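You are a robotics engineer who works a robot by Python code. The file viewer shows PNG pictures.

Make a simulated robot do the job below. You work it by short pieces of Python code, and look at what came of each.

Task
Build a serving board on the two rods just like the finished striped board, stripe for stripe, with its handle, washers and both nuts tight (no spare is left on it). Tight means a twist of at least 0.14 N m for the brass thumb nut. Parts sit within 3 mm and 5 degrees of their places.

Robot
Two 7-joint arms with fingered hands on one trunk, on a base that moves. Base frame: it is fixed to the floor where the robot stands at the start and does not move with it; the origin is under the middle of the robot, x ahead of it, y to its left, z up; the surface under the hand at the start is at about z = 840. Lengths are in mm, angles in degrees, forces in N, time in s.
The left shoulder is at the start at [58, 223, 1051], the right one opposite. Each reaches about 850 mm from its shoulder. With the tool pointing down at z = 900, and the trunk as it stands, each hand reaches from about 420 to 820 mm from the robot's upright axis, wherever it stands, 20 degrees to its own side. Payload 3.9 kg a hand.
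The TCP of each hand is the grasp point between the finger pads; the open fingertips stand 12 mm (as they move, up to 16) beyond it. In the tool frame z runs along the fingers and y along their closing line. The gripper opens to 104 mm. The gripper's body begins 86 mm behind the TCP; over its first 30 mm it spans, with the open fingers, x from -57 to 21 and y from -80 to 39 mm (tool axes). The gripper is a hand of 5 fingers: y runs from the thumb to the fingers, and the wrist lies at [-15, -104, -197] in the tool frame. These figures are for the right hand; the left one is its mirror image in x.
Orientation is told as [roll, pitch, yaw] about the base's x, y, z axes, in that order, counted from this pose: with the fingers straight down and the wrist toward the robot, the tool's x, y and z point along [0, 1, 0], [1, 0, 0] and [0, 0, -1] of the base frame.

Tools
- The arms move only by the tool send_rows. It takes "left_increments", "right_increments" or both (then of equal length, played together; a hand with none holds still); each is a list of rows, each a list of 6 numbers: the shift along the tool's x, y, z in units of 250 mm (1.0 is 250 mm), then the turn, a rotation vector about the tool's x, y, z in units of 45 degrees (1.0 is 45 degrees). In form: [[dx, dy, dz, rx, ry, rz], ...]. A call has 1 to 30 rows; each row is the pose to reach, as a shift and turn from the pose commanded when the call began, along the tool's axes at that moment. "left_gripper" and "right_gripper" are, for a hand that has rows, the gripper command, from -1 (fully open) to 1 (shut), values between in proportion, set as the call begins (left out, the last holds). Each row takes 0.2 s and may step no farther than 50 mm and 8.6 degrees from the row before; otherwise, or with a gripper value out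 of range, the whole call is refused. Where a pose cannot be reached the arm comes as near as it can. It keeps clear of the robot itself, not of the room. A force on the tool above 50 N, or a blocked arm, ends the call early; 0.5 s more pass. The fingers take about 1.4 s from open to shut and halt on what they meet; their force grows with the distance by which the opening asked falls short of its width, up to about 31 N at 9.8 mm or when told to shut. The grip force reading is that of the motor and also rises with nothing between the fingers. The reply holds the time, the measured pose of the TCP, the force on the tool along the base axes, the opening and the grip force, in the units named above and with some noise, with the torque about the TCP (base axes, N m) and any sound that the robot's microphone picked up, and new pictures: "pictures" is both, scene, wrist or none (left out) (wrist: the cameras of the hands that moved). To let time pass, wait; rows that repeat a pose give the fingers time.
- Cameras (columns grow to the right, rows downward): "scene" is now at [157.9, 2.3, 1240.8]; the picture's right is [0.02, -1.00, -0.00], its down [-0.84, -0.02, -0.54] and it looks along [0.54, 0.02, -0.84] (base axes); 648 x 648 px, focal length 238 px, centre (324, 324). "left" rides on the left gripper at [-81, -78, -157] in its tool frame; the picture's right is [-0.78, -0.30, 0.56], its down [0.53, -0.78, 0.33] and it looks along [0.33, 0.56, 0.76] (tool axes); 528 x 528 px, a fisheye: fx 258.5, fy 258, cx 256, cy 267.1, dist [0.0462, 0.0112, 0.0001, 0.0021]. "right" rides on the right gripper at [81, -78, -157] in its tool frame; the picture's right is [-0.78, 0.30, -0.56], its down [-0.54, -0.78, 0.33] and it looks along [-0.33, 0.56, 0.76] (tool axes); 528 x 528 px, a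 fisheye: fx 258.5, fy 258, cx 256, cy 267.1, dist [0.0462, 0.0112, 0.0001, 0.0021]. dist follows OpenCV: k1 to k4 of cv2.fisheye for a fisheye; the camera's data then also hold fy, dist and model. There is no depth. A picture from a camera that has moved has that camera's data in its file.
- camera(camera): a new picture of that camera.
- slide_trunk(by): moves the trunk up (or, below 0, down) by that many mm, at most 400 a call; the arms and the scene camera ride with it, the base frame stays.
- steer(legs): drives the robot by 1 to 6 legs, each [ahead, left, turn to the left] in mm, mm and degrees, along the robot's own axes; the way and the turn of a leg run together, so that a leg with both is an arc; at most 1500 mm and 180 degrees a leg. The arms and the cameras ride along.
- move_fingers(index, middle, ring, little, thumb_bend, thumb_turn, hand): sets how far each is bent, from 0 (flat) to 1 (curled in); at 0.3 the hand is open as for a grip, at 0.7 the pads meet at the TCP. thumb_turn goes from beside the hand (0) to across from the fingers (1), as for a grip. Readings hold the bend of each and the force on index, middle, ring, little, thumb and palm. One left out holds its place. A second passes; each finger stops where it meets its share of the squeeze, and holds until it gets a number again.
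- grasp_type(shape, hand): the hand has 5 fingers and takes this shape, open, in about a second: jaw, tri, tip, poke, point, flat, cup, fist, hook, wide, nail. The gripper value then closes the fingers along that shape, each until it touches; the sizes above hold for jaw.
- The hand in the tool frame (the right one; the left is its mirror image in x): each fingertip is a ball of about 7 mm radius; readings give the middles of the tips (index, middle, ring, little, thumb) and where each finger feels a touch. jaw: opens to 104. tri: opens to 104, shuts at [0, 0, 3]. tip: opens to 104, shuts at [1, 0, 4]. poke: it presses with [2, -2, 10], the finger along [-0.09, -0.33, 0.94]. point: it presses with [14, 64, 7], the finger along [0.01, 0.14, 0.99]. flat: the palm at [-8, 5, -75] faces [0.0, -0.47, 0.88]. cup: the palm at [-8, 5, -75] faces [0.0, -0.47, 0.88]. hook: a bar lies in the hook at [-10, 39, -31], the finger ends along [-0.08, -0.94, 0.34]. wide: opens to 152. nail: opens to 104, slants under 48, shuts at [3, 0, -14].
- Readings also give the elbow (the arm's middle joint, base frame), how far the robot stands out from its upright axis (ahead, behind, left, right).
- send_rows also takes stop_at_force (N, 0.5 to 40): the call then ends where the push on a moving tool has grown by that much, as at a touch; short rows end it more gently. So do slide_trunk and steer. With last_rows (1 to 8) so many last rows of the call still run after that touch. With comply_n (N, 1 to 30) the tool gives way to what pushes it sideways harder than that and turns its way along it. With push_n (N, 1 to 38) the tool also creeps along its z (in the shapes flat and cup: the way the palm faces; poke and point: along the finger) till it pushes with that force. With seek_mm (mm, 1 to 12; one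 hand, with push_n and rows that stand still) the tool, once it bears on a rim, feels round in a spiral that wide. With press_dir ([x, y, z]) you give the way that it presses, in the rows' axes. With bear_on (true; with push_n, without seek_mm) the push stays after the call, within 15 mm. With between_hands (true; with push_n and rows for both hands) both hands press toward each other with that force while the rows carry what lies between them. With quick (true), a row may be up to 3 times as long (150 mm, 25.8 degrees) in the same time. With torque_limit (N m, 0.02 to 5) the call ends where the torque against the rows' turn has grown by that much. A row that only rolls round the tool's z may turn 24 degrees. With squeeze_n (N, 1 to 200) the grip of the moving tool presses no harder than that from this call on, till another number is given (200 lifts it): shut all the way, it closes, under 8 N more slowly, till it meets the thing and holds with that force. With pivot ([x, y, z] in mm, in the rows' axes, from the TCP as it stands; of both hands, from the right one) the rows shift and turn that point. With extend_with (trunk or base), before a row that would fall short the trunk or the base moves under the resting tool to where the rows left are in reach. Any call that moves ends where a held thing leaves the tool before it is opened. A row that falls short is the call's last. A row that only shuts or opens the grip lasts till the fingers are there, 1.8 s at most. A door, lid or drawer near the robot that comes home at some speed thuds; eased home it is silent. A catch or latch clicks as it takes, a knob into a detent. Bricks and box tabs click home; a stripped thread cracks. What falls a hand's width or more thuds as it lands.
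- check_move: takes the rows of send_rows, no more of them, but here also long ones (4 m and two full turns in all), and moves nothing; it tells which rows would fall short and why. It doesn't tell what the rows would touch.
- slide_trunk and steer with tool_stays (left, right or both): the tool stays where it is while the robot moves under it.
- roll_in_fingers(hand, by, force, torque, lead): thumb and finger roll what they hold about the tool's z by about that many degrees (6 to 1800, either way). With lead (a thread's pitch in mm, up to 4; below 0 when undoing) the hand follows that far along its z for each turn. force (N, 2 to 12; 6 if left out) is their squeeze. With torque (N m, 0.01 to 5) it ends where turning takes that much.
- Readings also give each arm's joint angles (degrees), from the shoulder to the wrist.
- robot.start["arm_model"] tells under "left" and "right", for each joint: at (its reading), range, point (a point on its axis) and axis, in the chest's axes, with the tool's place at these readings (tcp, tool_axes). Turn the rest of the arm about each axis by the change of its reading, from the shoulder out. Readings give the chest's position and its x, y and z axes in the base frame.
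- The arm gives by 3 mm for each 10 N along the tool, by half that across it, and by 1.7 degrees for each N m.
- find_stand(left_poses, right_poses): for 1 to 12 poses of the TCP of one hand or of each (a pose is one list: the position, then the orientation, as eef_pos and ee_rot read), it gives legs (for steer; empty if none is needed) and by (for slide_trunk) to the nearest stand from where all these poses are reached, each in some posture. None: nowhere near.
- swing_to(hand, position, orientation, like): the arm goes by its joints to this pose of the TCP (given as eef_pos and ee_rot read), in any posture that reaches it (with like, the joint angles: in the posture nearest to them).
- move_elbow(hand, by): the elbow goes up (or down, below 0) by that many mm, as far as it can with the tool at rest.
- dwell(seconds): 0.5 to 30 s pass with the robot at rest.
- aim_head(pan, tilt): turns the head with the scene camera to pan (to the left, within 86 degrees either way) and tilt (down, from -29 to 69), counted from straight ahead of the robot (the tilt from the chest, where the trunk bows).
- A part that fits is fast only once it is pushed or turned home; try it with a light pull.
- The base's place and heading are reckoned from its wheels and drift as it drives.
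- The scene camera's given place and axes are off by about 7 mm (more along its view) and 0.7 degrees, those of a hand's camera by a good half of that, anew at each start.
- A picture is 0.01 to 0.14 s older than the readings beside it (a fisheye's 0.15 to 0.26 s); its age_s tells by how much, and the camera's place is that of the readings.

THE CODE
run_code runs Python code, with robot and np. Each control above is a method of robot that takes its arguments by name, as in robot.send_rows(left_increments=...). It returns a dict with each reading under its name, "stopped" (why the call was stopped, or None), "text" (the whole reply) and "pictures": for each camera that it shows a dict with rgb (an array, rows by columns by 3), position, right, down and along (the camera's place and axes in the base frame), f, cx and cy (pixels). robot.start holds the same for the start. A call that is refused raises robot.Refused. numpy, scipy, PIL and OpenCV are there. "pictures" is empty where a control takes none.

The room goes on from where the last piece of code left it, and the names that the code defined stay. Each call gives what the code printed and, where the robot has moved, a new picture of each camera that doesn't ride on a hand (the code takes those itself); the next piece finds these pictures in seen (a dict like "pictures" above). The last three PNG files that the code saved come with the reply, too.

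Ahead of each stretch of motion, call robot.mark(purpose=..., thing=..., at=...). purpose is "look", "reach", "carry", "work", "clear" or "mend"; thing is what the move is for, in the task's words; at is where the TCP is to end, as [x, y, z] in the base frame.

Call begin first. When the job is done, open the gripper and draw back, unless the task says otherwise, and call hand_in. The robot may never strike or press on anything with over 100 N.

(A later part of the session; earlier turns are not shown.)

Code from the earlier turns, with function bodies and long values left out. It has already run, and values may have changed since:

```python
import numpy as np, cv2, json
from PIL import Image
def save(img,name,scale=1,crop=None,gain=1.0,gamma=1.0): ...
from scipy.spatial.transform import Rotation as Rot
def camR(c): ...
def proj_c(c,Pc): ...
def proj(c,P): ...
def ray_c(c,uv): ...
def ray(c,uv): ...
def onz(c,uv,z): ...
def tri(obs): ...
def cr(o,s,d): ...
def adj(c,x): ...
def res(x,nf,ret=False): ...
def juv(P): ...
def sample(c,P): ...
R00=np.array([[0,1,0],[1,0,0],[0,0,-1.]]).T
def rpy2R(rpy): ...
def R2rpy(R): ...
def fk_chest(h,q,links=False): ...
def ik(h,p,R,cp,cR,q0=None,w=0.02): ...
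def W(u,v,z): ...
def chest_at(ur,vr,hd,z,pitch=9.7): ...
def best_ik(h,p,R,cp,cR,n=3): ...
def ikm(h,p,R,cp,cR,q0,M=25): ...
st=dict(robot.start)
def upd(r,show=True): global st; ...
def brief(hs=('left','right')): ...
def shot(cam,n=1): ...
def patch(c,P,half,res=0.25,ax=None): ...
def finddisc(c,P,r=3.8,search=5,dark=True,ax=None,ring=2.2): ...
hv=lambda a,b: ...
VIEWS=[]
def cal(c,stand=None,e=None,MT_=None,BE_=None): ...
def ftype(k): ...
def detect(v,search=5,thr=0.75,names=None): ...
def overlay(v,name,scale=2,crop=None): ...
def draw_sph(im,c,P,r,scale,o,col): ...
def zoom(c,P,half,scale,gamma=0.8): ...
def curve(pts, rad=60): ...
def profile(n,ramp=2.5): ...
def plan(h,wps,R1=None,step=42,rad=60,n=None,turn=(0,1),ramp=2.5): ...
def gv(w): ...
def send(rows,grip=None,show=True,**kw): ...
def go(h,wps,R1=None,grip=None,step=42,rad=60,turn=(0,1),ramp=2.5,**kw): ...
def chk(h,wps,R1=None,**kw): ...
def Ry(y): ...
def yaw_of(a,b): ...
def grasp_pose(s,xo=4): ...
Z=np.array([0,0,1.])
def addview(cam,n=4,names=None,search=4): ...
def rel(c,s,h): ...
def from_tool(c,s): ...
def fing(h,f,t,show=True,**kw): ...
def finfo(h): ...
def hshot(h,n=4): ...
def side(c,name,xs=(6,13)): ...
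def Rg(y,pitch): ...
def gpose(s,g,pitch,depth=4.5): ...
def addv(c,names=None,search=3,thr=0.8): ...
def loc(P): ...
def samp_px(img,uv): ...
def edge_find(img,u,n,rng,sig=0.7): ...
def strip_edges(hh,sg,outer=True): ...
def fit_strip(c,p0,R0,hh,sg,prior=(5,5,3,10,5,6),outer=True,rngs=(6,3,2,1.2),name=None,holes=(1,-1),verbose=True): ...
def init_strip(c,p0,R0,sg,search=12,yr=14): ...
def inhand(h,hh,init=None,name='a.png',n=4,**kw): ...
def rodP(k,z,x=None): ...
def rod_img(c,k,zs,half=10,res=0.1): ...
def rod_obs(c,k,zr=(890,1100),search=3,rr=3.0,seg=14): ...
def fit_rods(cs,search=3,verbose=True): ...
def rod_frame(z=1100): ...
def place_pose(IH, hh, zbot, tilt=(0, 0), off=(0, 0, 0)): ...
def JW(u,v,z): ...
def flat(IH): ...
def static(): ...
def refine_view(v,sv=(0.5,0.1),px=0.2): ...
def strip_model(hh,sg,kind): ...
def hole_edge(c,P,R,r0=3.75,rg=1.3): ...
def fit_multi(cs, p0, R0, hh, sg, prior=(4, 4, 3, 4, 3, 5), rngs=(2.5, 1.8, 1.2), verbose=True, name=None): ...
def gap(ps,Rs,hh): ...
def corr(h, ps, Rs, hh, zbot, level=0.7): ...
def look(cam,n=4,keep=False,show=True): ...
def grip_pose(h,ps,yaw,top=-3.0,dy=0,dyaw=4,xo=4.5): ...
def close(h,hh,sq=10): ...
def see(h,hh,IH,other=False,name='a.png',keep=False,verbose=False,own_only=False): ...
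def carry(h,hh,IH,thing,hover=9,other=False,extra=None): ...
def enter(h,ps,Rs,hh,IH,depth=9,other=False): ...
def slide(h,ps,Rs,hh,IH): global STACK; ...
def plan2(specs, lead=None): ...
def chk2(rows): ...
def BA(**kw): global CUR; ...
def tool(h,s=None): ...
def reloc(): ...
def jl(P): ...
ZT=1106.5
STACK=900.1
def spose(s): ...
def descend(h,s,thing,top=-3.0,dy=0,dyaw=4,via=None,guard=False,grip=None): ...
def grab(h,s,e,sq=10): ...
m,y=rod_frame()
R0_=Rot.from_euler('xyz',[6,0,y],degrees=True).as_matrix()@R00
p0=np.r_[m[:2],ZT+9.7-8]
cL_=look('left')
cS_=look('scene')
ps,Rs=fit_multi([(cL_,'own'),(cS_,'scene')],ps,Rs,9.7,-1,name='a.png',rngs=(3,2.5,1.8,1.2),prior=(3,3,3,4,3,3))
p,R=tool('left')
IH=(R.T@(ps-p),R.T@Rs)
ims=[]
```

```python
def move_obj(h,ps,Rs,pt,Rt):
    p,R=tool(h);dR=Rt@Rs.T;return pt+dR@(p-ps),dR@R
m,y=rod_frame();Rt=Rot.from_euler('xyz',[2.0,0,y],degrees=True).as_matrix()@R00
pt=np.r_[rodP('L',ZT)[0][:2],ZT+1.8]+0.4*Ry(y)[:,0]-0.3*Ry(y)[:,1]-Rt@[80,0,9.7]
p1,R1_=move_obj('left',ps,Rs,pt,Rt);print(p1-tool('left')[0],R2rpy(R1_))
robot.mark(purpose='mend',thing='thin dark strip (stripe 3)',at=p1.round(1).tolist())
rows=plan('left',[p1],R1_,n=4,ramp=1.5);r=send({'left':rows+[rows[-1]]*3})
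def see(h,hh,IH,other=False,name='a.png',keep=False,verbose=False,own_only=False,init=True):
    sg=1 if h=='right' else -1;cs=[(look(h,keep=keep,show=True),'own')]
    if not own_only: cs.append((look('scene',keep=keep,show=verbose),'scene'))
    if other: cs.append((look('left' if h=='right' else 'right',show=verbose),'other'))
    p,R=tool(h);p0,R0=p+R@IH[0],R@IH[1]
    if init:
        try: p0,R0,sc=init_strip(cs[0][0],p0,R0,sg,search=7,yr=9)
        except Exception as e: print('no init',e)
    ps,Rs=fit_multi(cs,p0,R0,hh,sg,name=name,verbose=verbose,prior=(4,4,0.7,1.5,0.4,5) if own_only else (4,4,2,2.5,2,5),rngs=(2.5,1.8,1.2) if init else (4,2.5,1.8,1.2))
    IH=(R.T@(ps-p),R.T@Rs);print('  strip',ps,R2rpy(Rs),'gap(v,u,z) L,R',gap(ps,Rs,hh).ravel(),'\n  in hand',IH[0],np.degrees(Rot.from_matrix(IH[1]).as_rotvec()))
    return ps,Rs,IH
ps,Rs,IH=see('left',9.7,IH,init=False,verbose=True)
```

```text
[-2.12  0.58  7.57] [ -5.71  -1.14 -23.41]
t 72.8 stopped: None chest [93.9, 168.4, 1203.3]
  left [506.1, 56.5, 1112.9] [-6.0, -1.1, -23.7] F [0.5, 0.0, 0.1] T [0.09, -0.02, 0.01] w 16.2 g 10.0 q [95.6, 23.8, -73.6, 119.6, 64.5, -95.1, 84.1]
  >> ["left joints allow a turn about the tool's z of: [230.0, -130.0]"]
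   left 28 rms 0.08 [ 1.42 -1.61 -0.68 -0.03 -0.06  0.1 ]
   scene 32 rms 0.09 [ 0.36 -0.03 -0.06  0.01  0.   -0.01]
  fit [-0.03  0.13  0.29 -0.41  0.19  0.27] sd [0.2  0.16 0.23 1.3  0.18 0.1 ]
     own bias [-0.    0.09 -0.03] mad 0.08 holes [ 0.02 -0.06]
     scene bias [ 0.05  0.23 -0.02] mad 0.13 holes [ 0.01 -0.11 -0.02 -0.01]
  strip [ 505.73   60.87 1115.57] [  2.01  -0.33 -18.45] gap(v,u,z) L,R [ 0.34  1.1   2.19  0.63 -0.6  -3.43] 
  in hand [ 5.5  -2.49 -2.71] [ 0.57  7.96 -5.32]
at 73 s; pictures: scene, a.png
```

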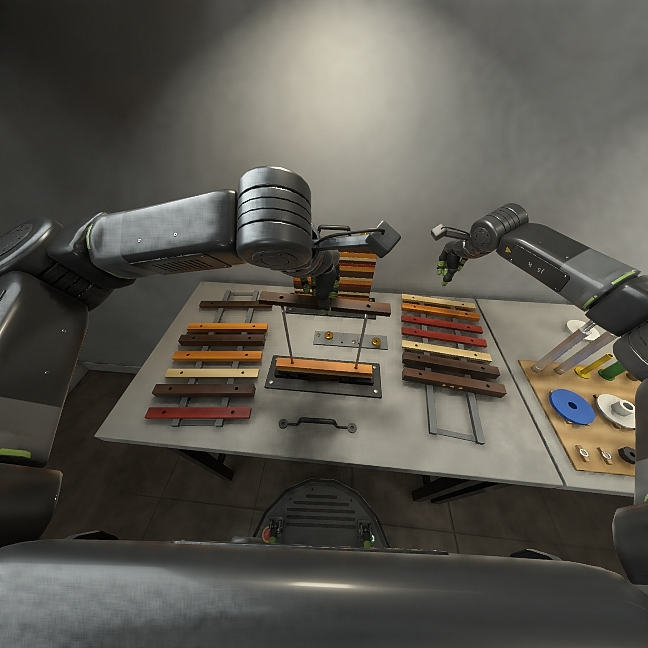

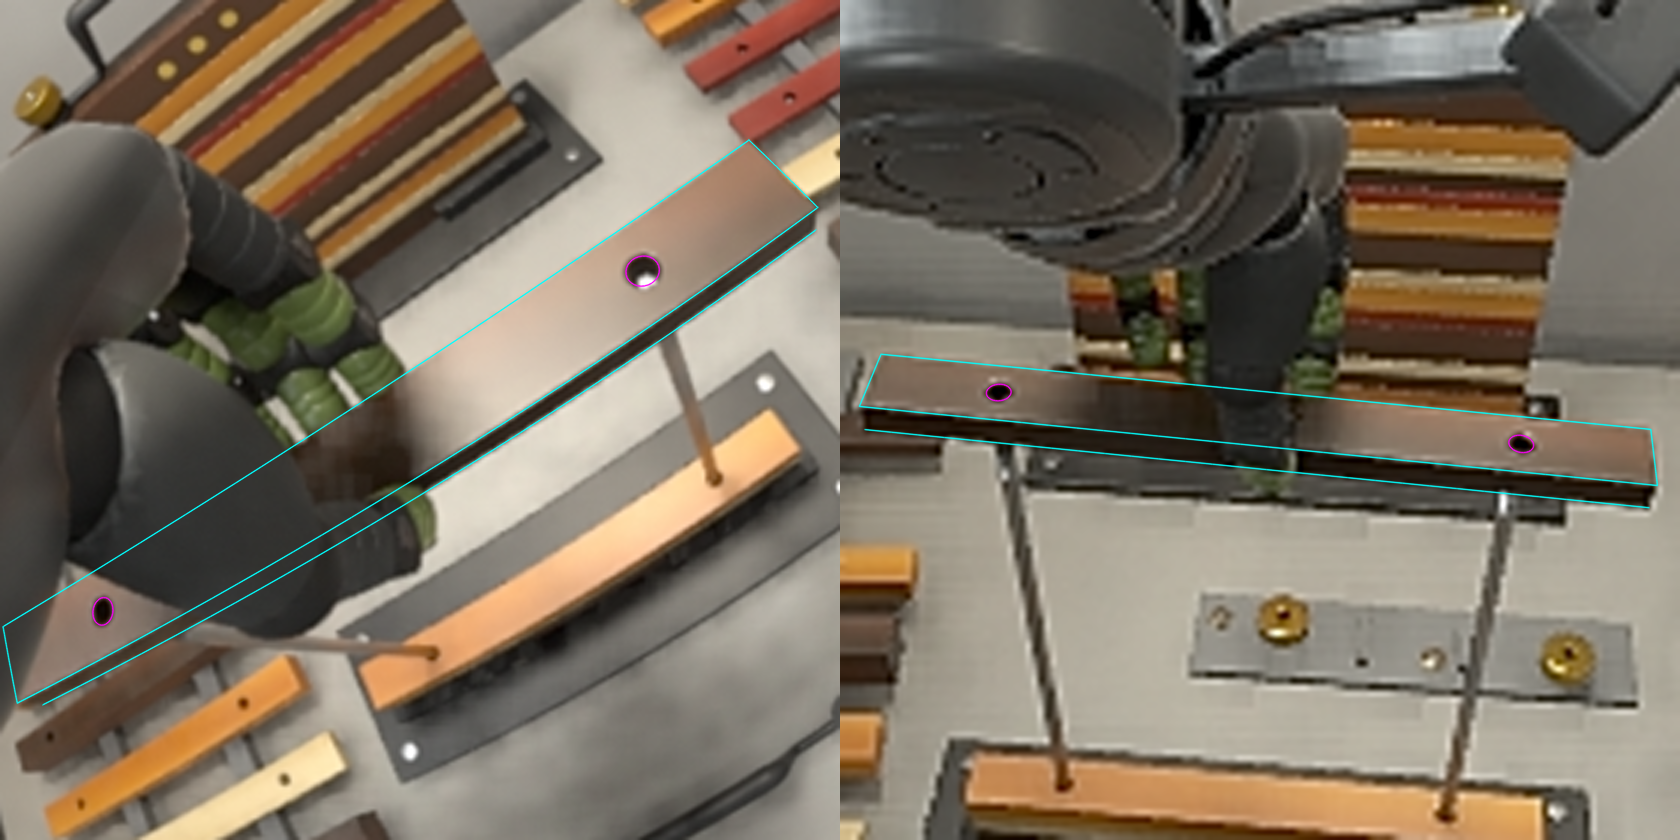

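```python
def rows_to(h,poses):
    p0,R0=tool(h)
    return [np.r_[R0.T@(p-p0)/250,np.degrees(Rot.from_matrix(R0.T@R).as_rotvec())/45].round(6).tolist() for p,R in poses]
def spose_at(tilt,uL,uR,zR,v=0.45):
    m,y=rod_frame();Rj=Ry(y);Rt=Rot.from_euler('xyz',[tilt,0,y-np.degrees((uL-uR)/160)],degrees=True).as_matrix()@R00
    return np.r_[rodP('R',ZT)[0][:2],ZT+zR]+v*Rj[:,0]+uR*Rj[:,1]-Rt@[-80,0,9.7],Rt
seq=[(1.9,0.2,-.3,-3.5),(1.7,-0.6,-.1,-3.6),(1.0,-0.6,0,-3.8),(0.2,-0.4,0,-4.5),(0,-0.3,0,-6)]
rows=rows_to('left',[move_obj('left',ps,Rs,*spose_at(*s)) for s in seq])
r=send({'left':rows+[rows[-1]]*3})
ps,Rs,IH=see('left',9.7,IH,init=False,verbose=True)
```

```text
t 74.5 stopped: None chest [94.0, 169.7, 1202.7]
  left [507.1, 54.2, 1107.8] [-7.8, -1.2, -22.6] F [0.0, 0.7, -0.1] T [0.05, 0.0, 0.01] w 16.3 g 10.4 q [94.3, 24.4, -73.6, 120.4, 63.3, -94.3, 85.8]
  >> ["left joints allow a turn about the tool's z of: [230.0, -130.0]"]
   left 29 rms 0.08 [ 1.19  0.02 -0.66 -0.05 -0.02  0.08]
   scene 31 rms 0.10 [ 0.35  0.04 -0.03  0.01  0.   -0.01]
  fit [ 0.27 -0.17 -0.02  0.63 -1.37  0.  ] sd [0.29 0.3  0.48 1.4  0.21 0.13]
     own bias [ 0.13  0.04 -0.01] mad 0.07 holes []
     scene bias [0.09 0.26 0.05] mad 0.15 holes [-0.14  0.06]
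  strip [ 505.77   60.28 1109.69] [ -1.18   0.4  -17.37] gap(v,u,z) L,R [-0.71 -0.3  -8.16 -0.48  0.99 -4.86] 
  in hand [ 5.75 -2.69 -2.77] [ 1.13  6.57 -5.37]
at 75 s; pictures: scene, a.png
```

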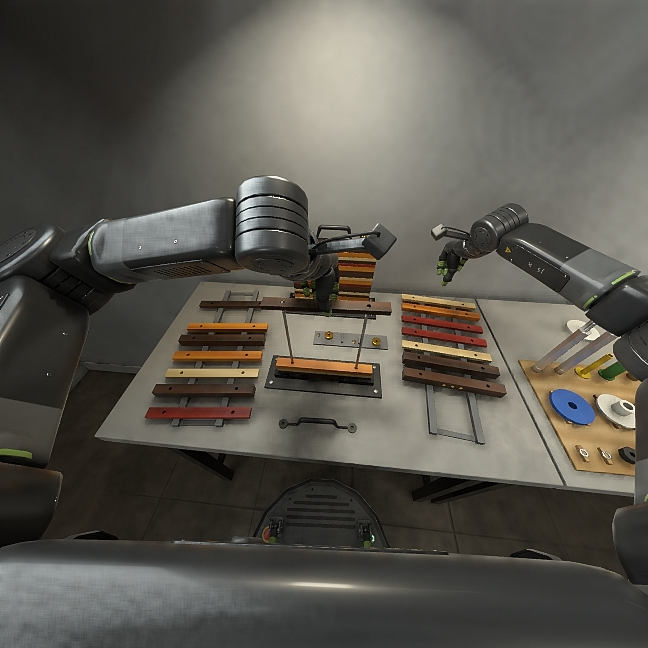

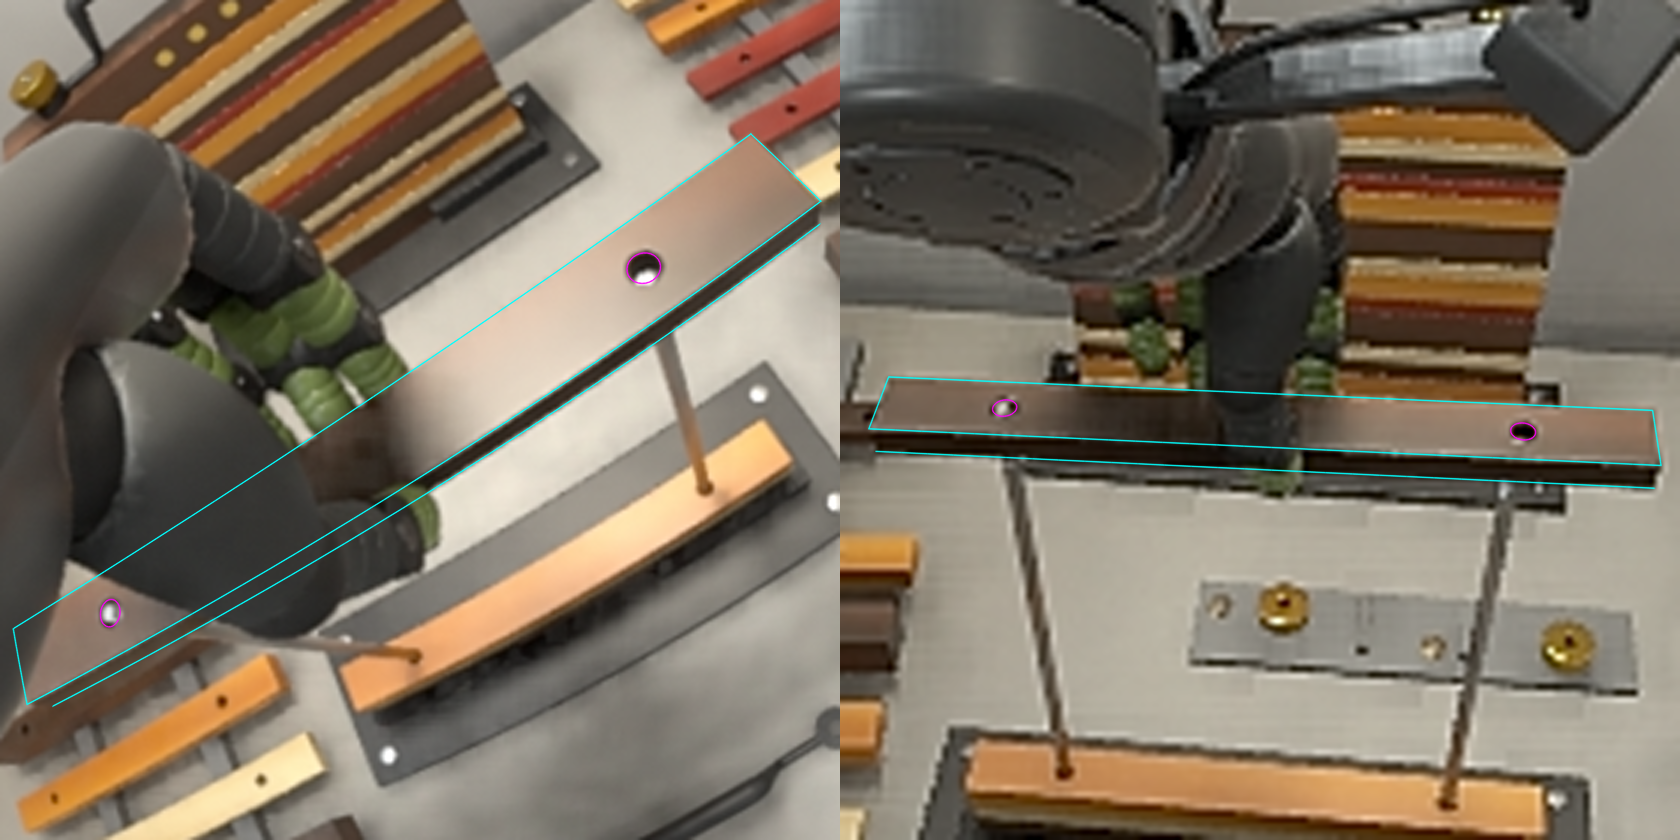

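```python
ZT=1108.3
def slide(h,ps,Rs,hh,IH,thing=None):
    p,R=tool(h);zb=(ps+Rs[:,2]*hh)[2];dz=zb-STACK
    p1,R1_=corr(h,ps,Rs,hh,STACK+6,level=0.9)
    if thing: robot.mark(purpose='carry',thing=thing,at=(p1-6*Z).round(1).tolist())
    if dz>14:
        r=go(h,[p1],R1_,step=24,turn=(0,.3))
        if r['stopped'] or abs(st[h+'_wrist_force'][2])>3.5: print('CHECK');return
    p,R=tool(h);r=go(h,[p-(12 if dz>14 else dz+5)*Z],step=4,ramp=1,stop_at_force=2.5)
    ps,Rs,IH=see(h,hh,IH,init=False);print('  expected top',STACK+hh)
    return ps,Rs,IH
ps,Rs,IH=slide('left',ps,Rs,9.7,IH,'thin dark strip (stripe 3)')
```

```text
t 76.1 stopped: stopped in row 6 (left hand): the held thing left the tool; the commanded pose is now the measured one chest [93.8, 169.4, 1202.7]
  left [504.3, 56.6, 1034.9] [-6.9, -1.4, -23.6] F [-1.2, 0.2, 0.6] T [-0.03, -0.01, 0.03] w 9.9 g 10.3 q [86.0, 25.5, -79.6, 123.3, 52.3, -90.7, 86.9]
  >> ["left joints allow a turn about the tool's z of: [240.0, -140.0]", 'stopped in row 6 (left hand): the held thing left the tool; the commanded pose is now the measured one']
CHECK
Traceback (most recent call last):
  File "code63", line 13, in <module>
    ps,Rs,IH=slide('left',ps,Rs,9.7,IH,'thin dark strip (stripe 3)')
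    ^^^^^^^^
TypeError: cannot unpack non-iterable NoneType object
at 76 s; pictures: scene
```

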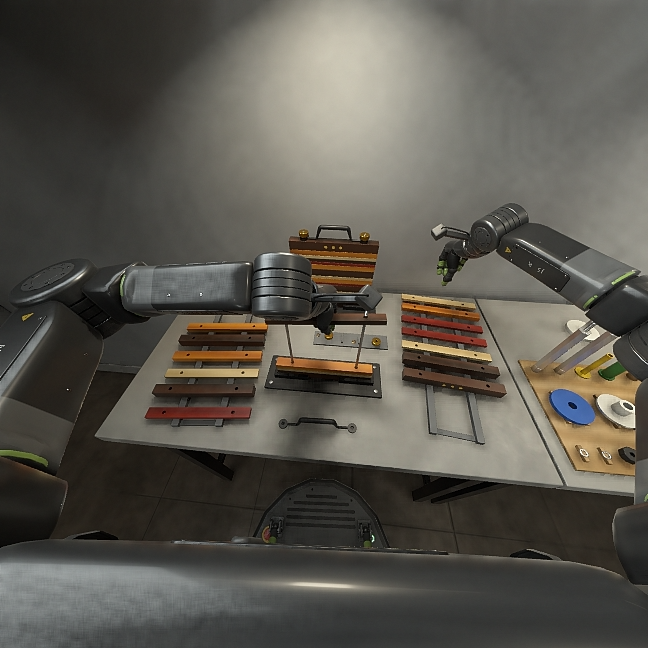

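```python
finfo('left')
cL_=look('left');cS_=look('scene')
p,R=tool('left');print(p)
im1,o=zoom(cL_,p,150,3);im2,o=zoom(cS_,p+25*Z,75,6)
Image.fromarray(np.hstack([im1,im2])).save('a.png')
cR_=look('right');save(cR_['rgb'],'b.png',2)
```

```text
bend [0.71, 0.7, 0.7, 0.69, 0.66, 1.0] ff [1.1, 0.0, 0.0, 0.0, 1.3, 0.0] 
  tips [[-6.3, 6.4, 2.5], [10.6, 9.5, 1.8], [27.3, 9.1, -1.2], [41.8, 11.0, -12.6], [-0.8, -4.7, 0.3]] 
  touch [[-8.4, 13.4, -20.7], None, None, None, [0.7, -12.3, -25.6]] jaw
   left 6 rms 0.07 [ 2.47  0.09  4.36 -0.06  0.03  0.02]
   scene 33 rms 0.09 [ 0.36 -0.04  0.04  0.01 -0.   -0.02]
[ 505.32   55.08 1030.21]
   right 10 rms 0.09 [ 0.02  0.49  0.51  0.    0.02 -0.01]
at 76 s; pictures: a.png, b.png
```

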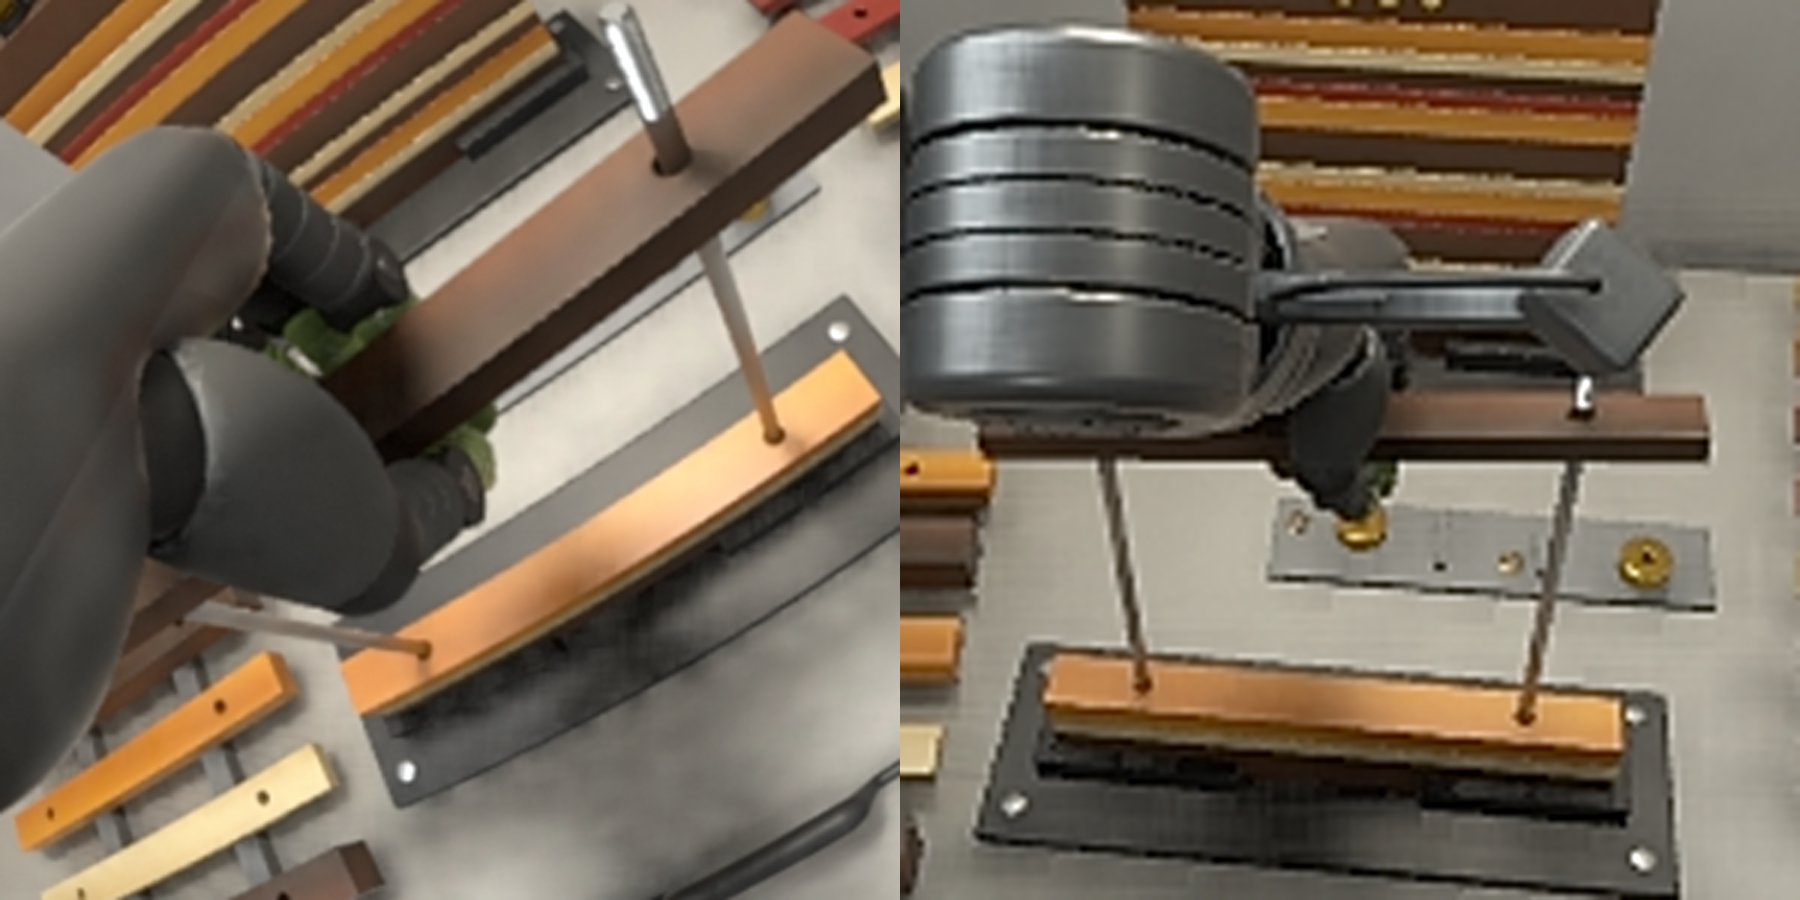

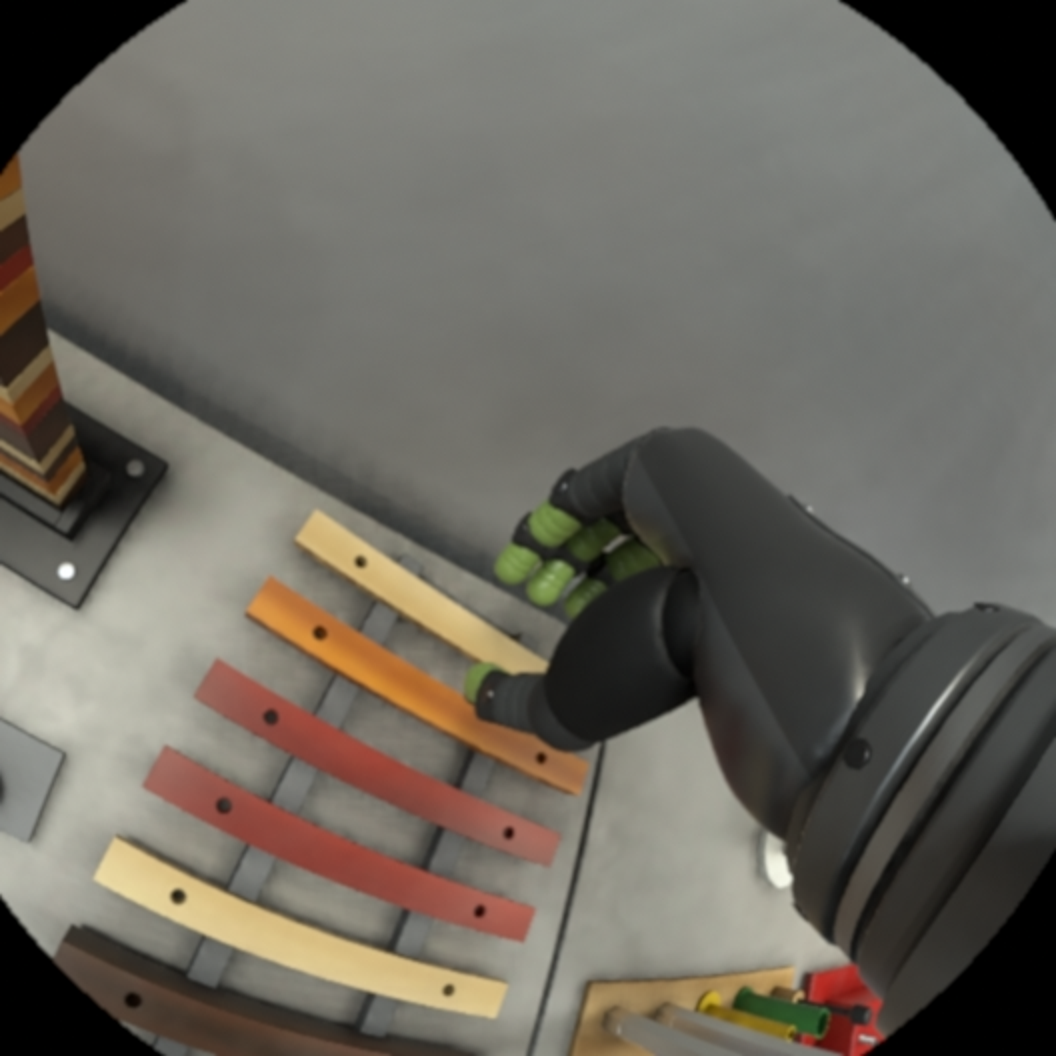

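```python
r=upd(robot.dwell(seconds=0.5),False);brief(['left']);finfo('left')
cL_=look('left');cS_=look('scene');p,R=tool('left');m,y=rod_frame()
# rough search over height, tilt and roll by edge contrast
def score(cs,ps,Rs,hh):
    s=0
    for c in cs:
        img=c['rgb'].astype(np.float32);xs=np.linspace(-116,-40,12) if c['cam']!='scene' else np.r_[np.linspace(-116,-30,12)]
        for yy,zz,o in ((12,0,(0,1,0)),(-12,0,(0,-.7,.7)),(-12,hh,(0,-.5,1))):
            A=np.c_[xs,0*xs+yy,0*xs+zz];o=np.array(o)*(0.9 if c['cam']!='scene' else 1.4)
            s+=np.sqrt(np.linalg.norm(samp_px(img,proj(c,ps+(A-o)@Rs.T))-samp_px(img,proj(c,ps+(A+o)@Rs.T)),axis=1)).mean()
    return s
best=max(((score([cL_,cS_],np.r_[m[:2],z],Rot.from_euler('xyz',[t,ro,y],degrees=True).as_matrix()@R00,9.7),z,t,ro) for z in np.arange(1050,1085,1.) for t in np.arange(-8,5,1.5) for ro in (-9,0,9)));print(best)
ps,Rs=fit_multi([(cL_,'other'),(cS_,'scene')],np.r_[m[:2],best[1]],Rot.from_euler('xyz',[best[2],best[3],y],degrees=True).as_matrix()@R00,9.7,-1,name='a.png',rngs=(3,2.5,1.8,1.2),prior=(1,1,3,6,3,.5))
print(ps,R2rpy(Rs),gap(ps,Rs,9.7),R.T@(ps-p))
im1,o=zoom(cL_,rodP('R',1085)[0],45,12);Image.fromarray(im1).save('b.png')
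```

```text
t 76.7 stopped: None chest [93.9, 169.4, 1202.7]
  left [504.4, 56.4, 1034.6] [-6.9, -1.4, -23.7] F [-1.0, -0.2, -0.2] T [-0.01, -0.02, 0.02] w 6.6 g 9.3 q [86.0, 25.5, -79.6, 123.3, 52.3, -90.7, 86.9]
  bend [0.71, 0.71, 0.7, 0.7, 0.67, 1.0] ff [2.7, 0.0, 0.0, 0.0, 2.9, 0.0] 
  tips [[-5.3, 5.6, 2.4], [10.1, 7.4, 2.4], [27.3, 9.1, -1.2], [41.9, 10.0, -12.2], [-0.8, -4.7, 0.3]] 
  touch [[-8.2, 13.0, -22.1], None, None, None, [0.7, -11.5, -26.7]] jaw
   left 28 rms 0.11 [ 0.59 -2.07  0.27 -0.08 -0.02 -0.  ]
   scene 33 rms 0.09 [ 0.47 -0.05 -0.08 -0.   -0.01 -0.01]
(np.float32(58.920624), np.float64(1075.0), np.float64(-5.0), 9)
  fit [ 0.43  0.71  0.4   2.82 -0.19  0.54] sd [0.68 0.98 0.95 1.39 0.5  0.59]
     other bias [-0.11  0.01 -0.02] mad 0.07 holes []
     scene bias [-0.37  0.4   0.74] mad 0.12 holes []
[ 506.23   60.98 1074.45] [ -5.34  11.76 -18.64] [[ -0.9   -1.73 -50.59]
 [ -0.04  -0.96 -36.01]] [  1.43  -0.6  -40.  ]
at 77 s; pictures: scene, a.png, b.png
```

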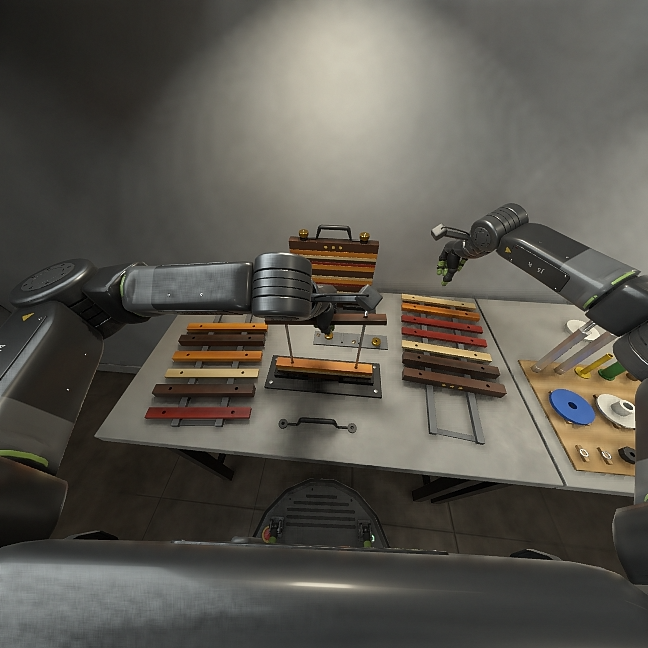

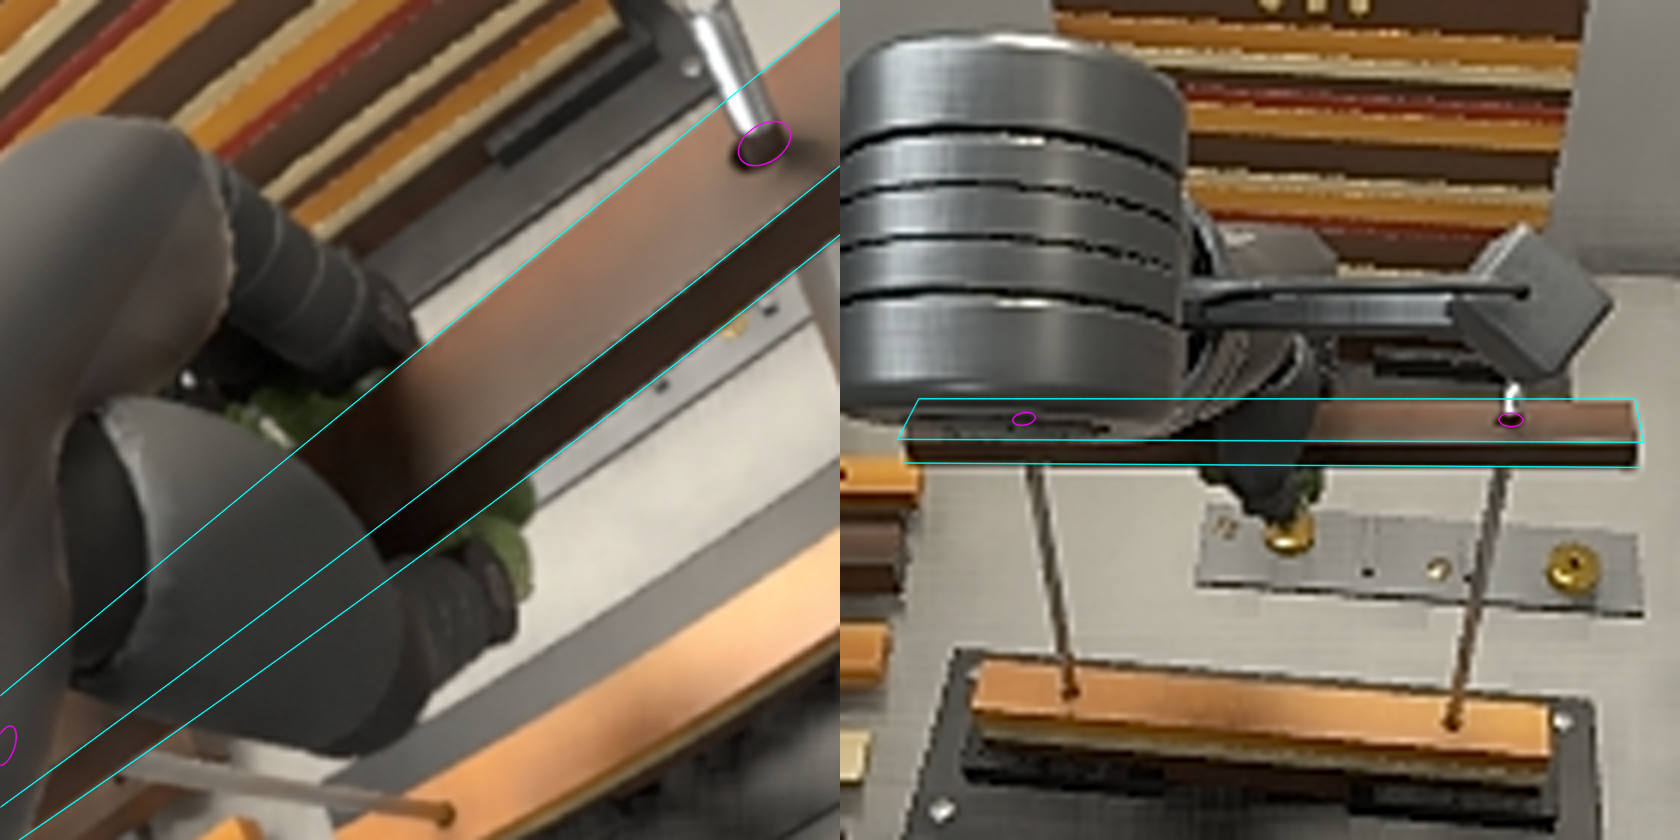

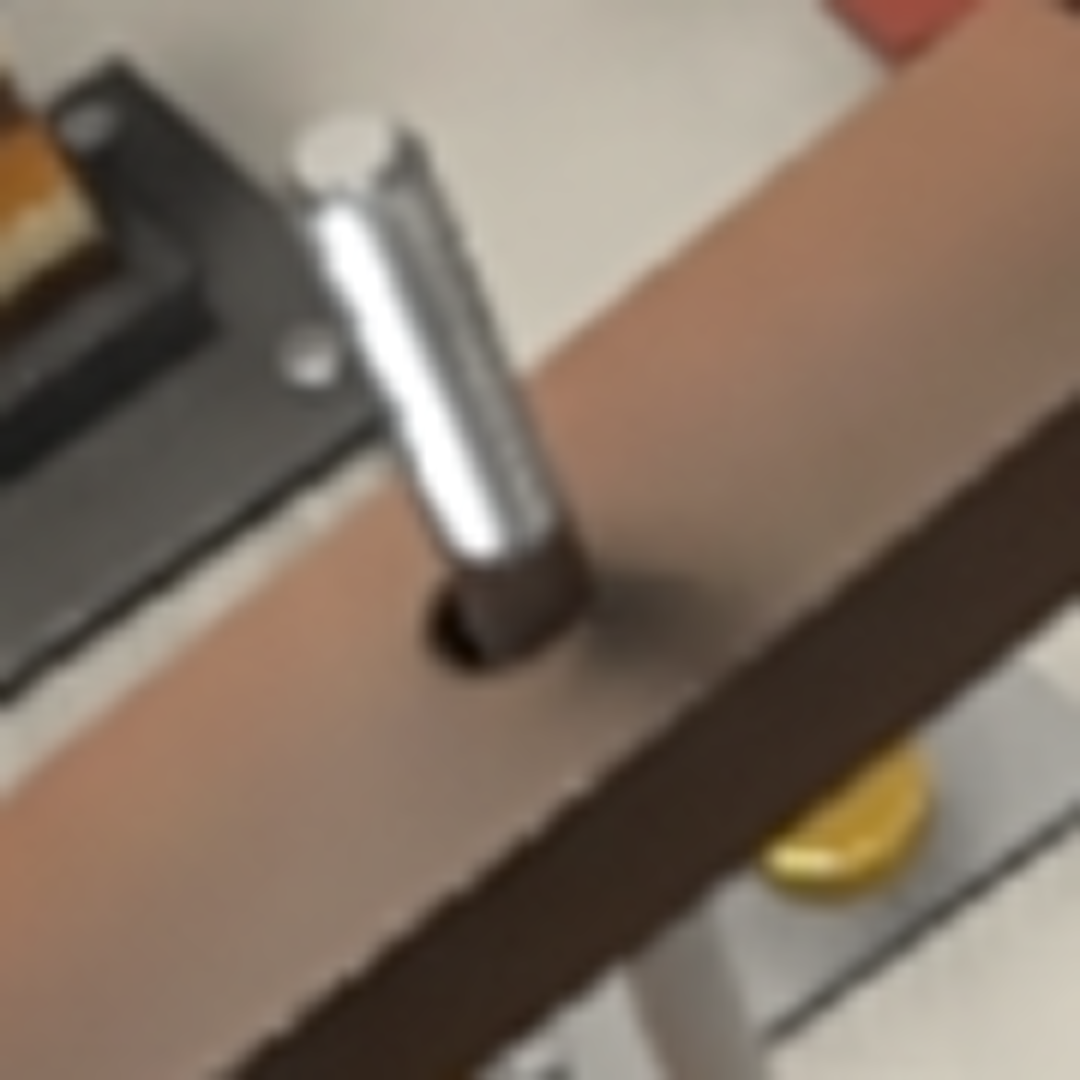

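```python
m,y=rod_frame();Rt=Ry(y-1);p,R=tool('left');tg=JW(0,-3,p[2]-45)
robot.mark(purpose='mend',thing='thin dark strip (stripe 3)',at=JW(0,-3,914).round(1).tolist())
rows=plan('left',[JW(0,-3,p[2]-3),tg],Rt,step=12,rad=3,turn=(0,.45),n=7)
r=send({'left':rows+[rows[-1]]*2},{'left':gv(13)});finfo('left')
cL_=look('left');cS_=look('scene')
p,R=tool('left');print(p)
im1,o=zoom(cL_,p,150,3);im2,o=zoom(cS_,p+25*Z,75,6)
Image.fromarray(np.hstack([im1,im2])).save('a.png')
```

```text
t 78.8 stopped: None chest [95.4, 168.5, 1199.9]
  left [503.4, 58.8, 989.4] [-0.1, 0.0, -19.0] F [0.4, 0.1, 0.0] T [-0.02, -0.01, -0.01] w 11.6 g 0.1 q [85.5, 20.6, -86.6, 120.5, 48.9, -96.0, 91.9]
  >> ["left joints allow a turn about the tool's z of: [240.0, -90.0]"]
  bend [0.7, 0.7, 0.67, 0.67, 0.65, 1.0] ff [0.0, 0.0, 0.0, 0.1, 0.5, 0.0] 
  tips [[-5.5, 9.2, 3.9], [11.8, 10.0, 2.1], [26.6, 11.5, -1.1], [41.8, 12.5, -12.5], [-1.2, -7.9, 1.0]] 
  touch [None, None, None, None, [-1.3, -11.8, -22.9]] jaw
   left 25 rms 0.13 [ 0.01 -2.03  0.27 -0.12  0.04 -0.1 ]
   scene 30 rms 0.09 [ 0.46  0.01  0.02  0.   -0.01 -0.02]
[504.36  57.44 989.7 ]
at 79 s; pictures: scene, a.png
```

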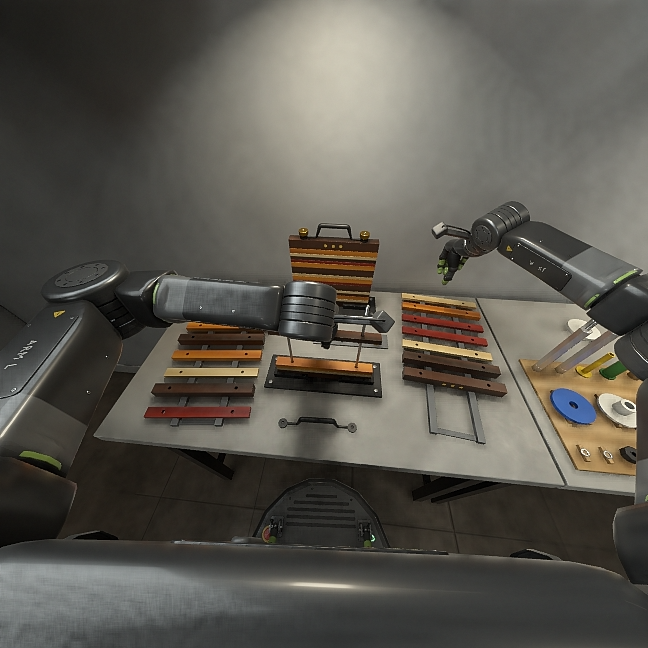

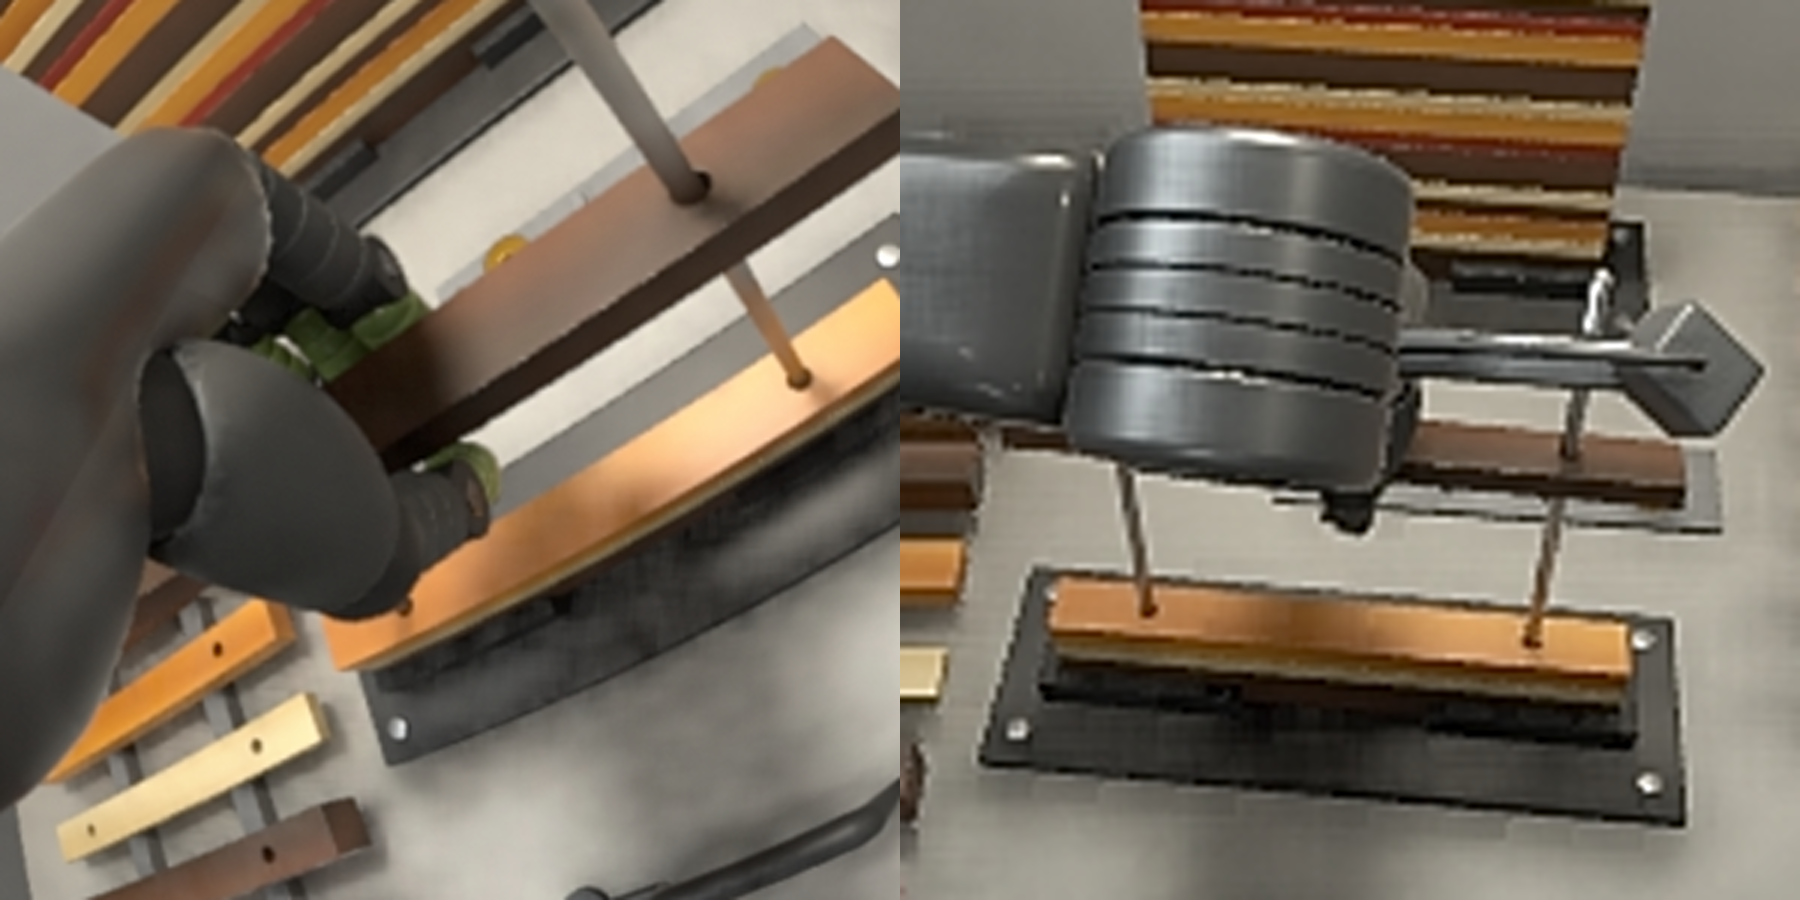

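```python
p,R=tool('left');tg=JW(0,-3,913)
rows=plan('left',[tg],Rt,step=14)
r=send({'left':rows+[rows[-1]]});finfo('left')
cL_=look('left');p,R=tool('left');im1,o=zoom(cL_,p,150,3)
r=send({'left':[[0]*6]*2},{'left':gv(34)});finfo('left')
cL_=look('left');im2,o=zoom(cL_,p,150,3)
Image.fromarray(np.hstack([im1,im2])).save('b.png')
ps,Rs=fit_multi([(cL_,'own'),(look('scene'),'scene')],JW(0,0,STACK+9.7),Ry(y),9.7,-1,name='a.png',rngs=(3,2.5,1.8,1.2),prior=(1,1,3,3,2,.5));print(ps,R2rpy(Rs))
```

```text
t 80.7 stopped: None chest [93.9, 169.5, 1202.5]
  left [505.2, 59.2, 912.1] [-0.1, 0.0, -19.0] F [-0.3, 0.4, -0.6] T [0.01, 0.03, 0.02] w 11.1 g 0.1 q [77.8, 20.8, -94.2, 118.0, 37.7, -90.2, 94.0]
  >> ["left joints allow a turn about the tool's z of: [240.0, -90.0]"]
  bend [0.69, 0.7, 0.67, 0.67, 0.65, 1.0] ff [0.0, 0.1, 0.0, 0.0, 0.5, 0.1] 
  tips [[-5.5, 9.2, 3.9], [11.8, 10.0, 2.1], [26.6, 11.5, -1.1], [41.8, 12.5, -12.5], [-1.1, -8.9, 0.0]] 
  touch [None, None, None, None, [-1.3, -12.2, -21.7]] jaw
   left 15 rms 0.20 [-0.92 -1.41 -1.89 -0.13  0.01 -0.11]
t 81.7 stopped: None chest [93.9, 169.5, 1202.5]
  left [505.2, 59.1, 912.4] [-0.1, 0.0, -19.0] F [0.2, 0.6, 0.2] T [0.0, -0.01, -0.01] w 35.4 g 0.0 q [77.8, 20.8, -94.2, 118.0, 37.8, -90.2, 94.0]
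  >> ["left joints allow a turn about the tool's z of: [240.0, -90.0]"]
  bend [0.57, 0.57, 0.57, 0.57, 0.56, 1.0] ff [0.0, 0.0, 0.0, 0.1, 0.0, 0.0] 
  tips [[-5.9, 24.2, 4.5], [10.5, 23.7, 4.1], [26.5, 23.5, 0.3], [42.3, 26.4, -11.7], [0.7, -25.5, 3.3]] 
  touch None jaw
   left 19 rms 0.18 [-0.02 -1.48 -1.41 -0.13  0.05 -0.08]
   scene 29 rms 0.10 [ 0.31  0.04 -0.02  0.01  0.   -0.01]
  fit [ 1.69  1.12 -0.77 -2.41 -1.02  0.82] sd [0.63 0.77 1.38 3.45 0.69 0.31]
     own bias [ 1.03  1.41 -0.03] mad 0.05 holes []
     scene bias [-0.4   0.02  0.73] mad 0.28 holes [-0.47 -0.56]
[507.09  62.06 910.57] [ -1.    -2.41 -18.63]
at 82 s; pictures: scene, b.png, a.png
```

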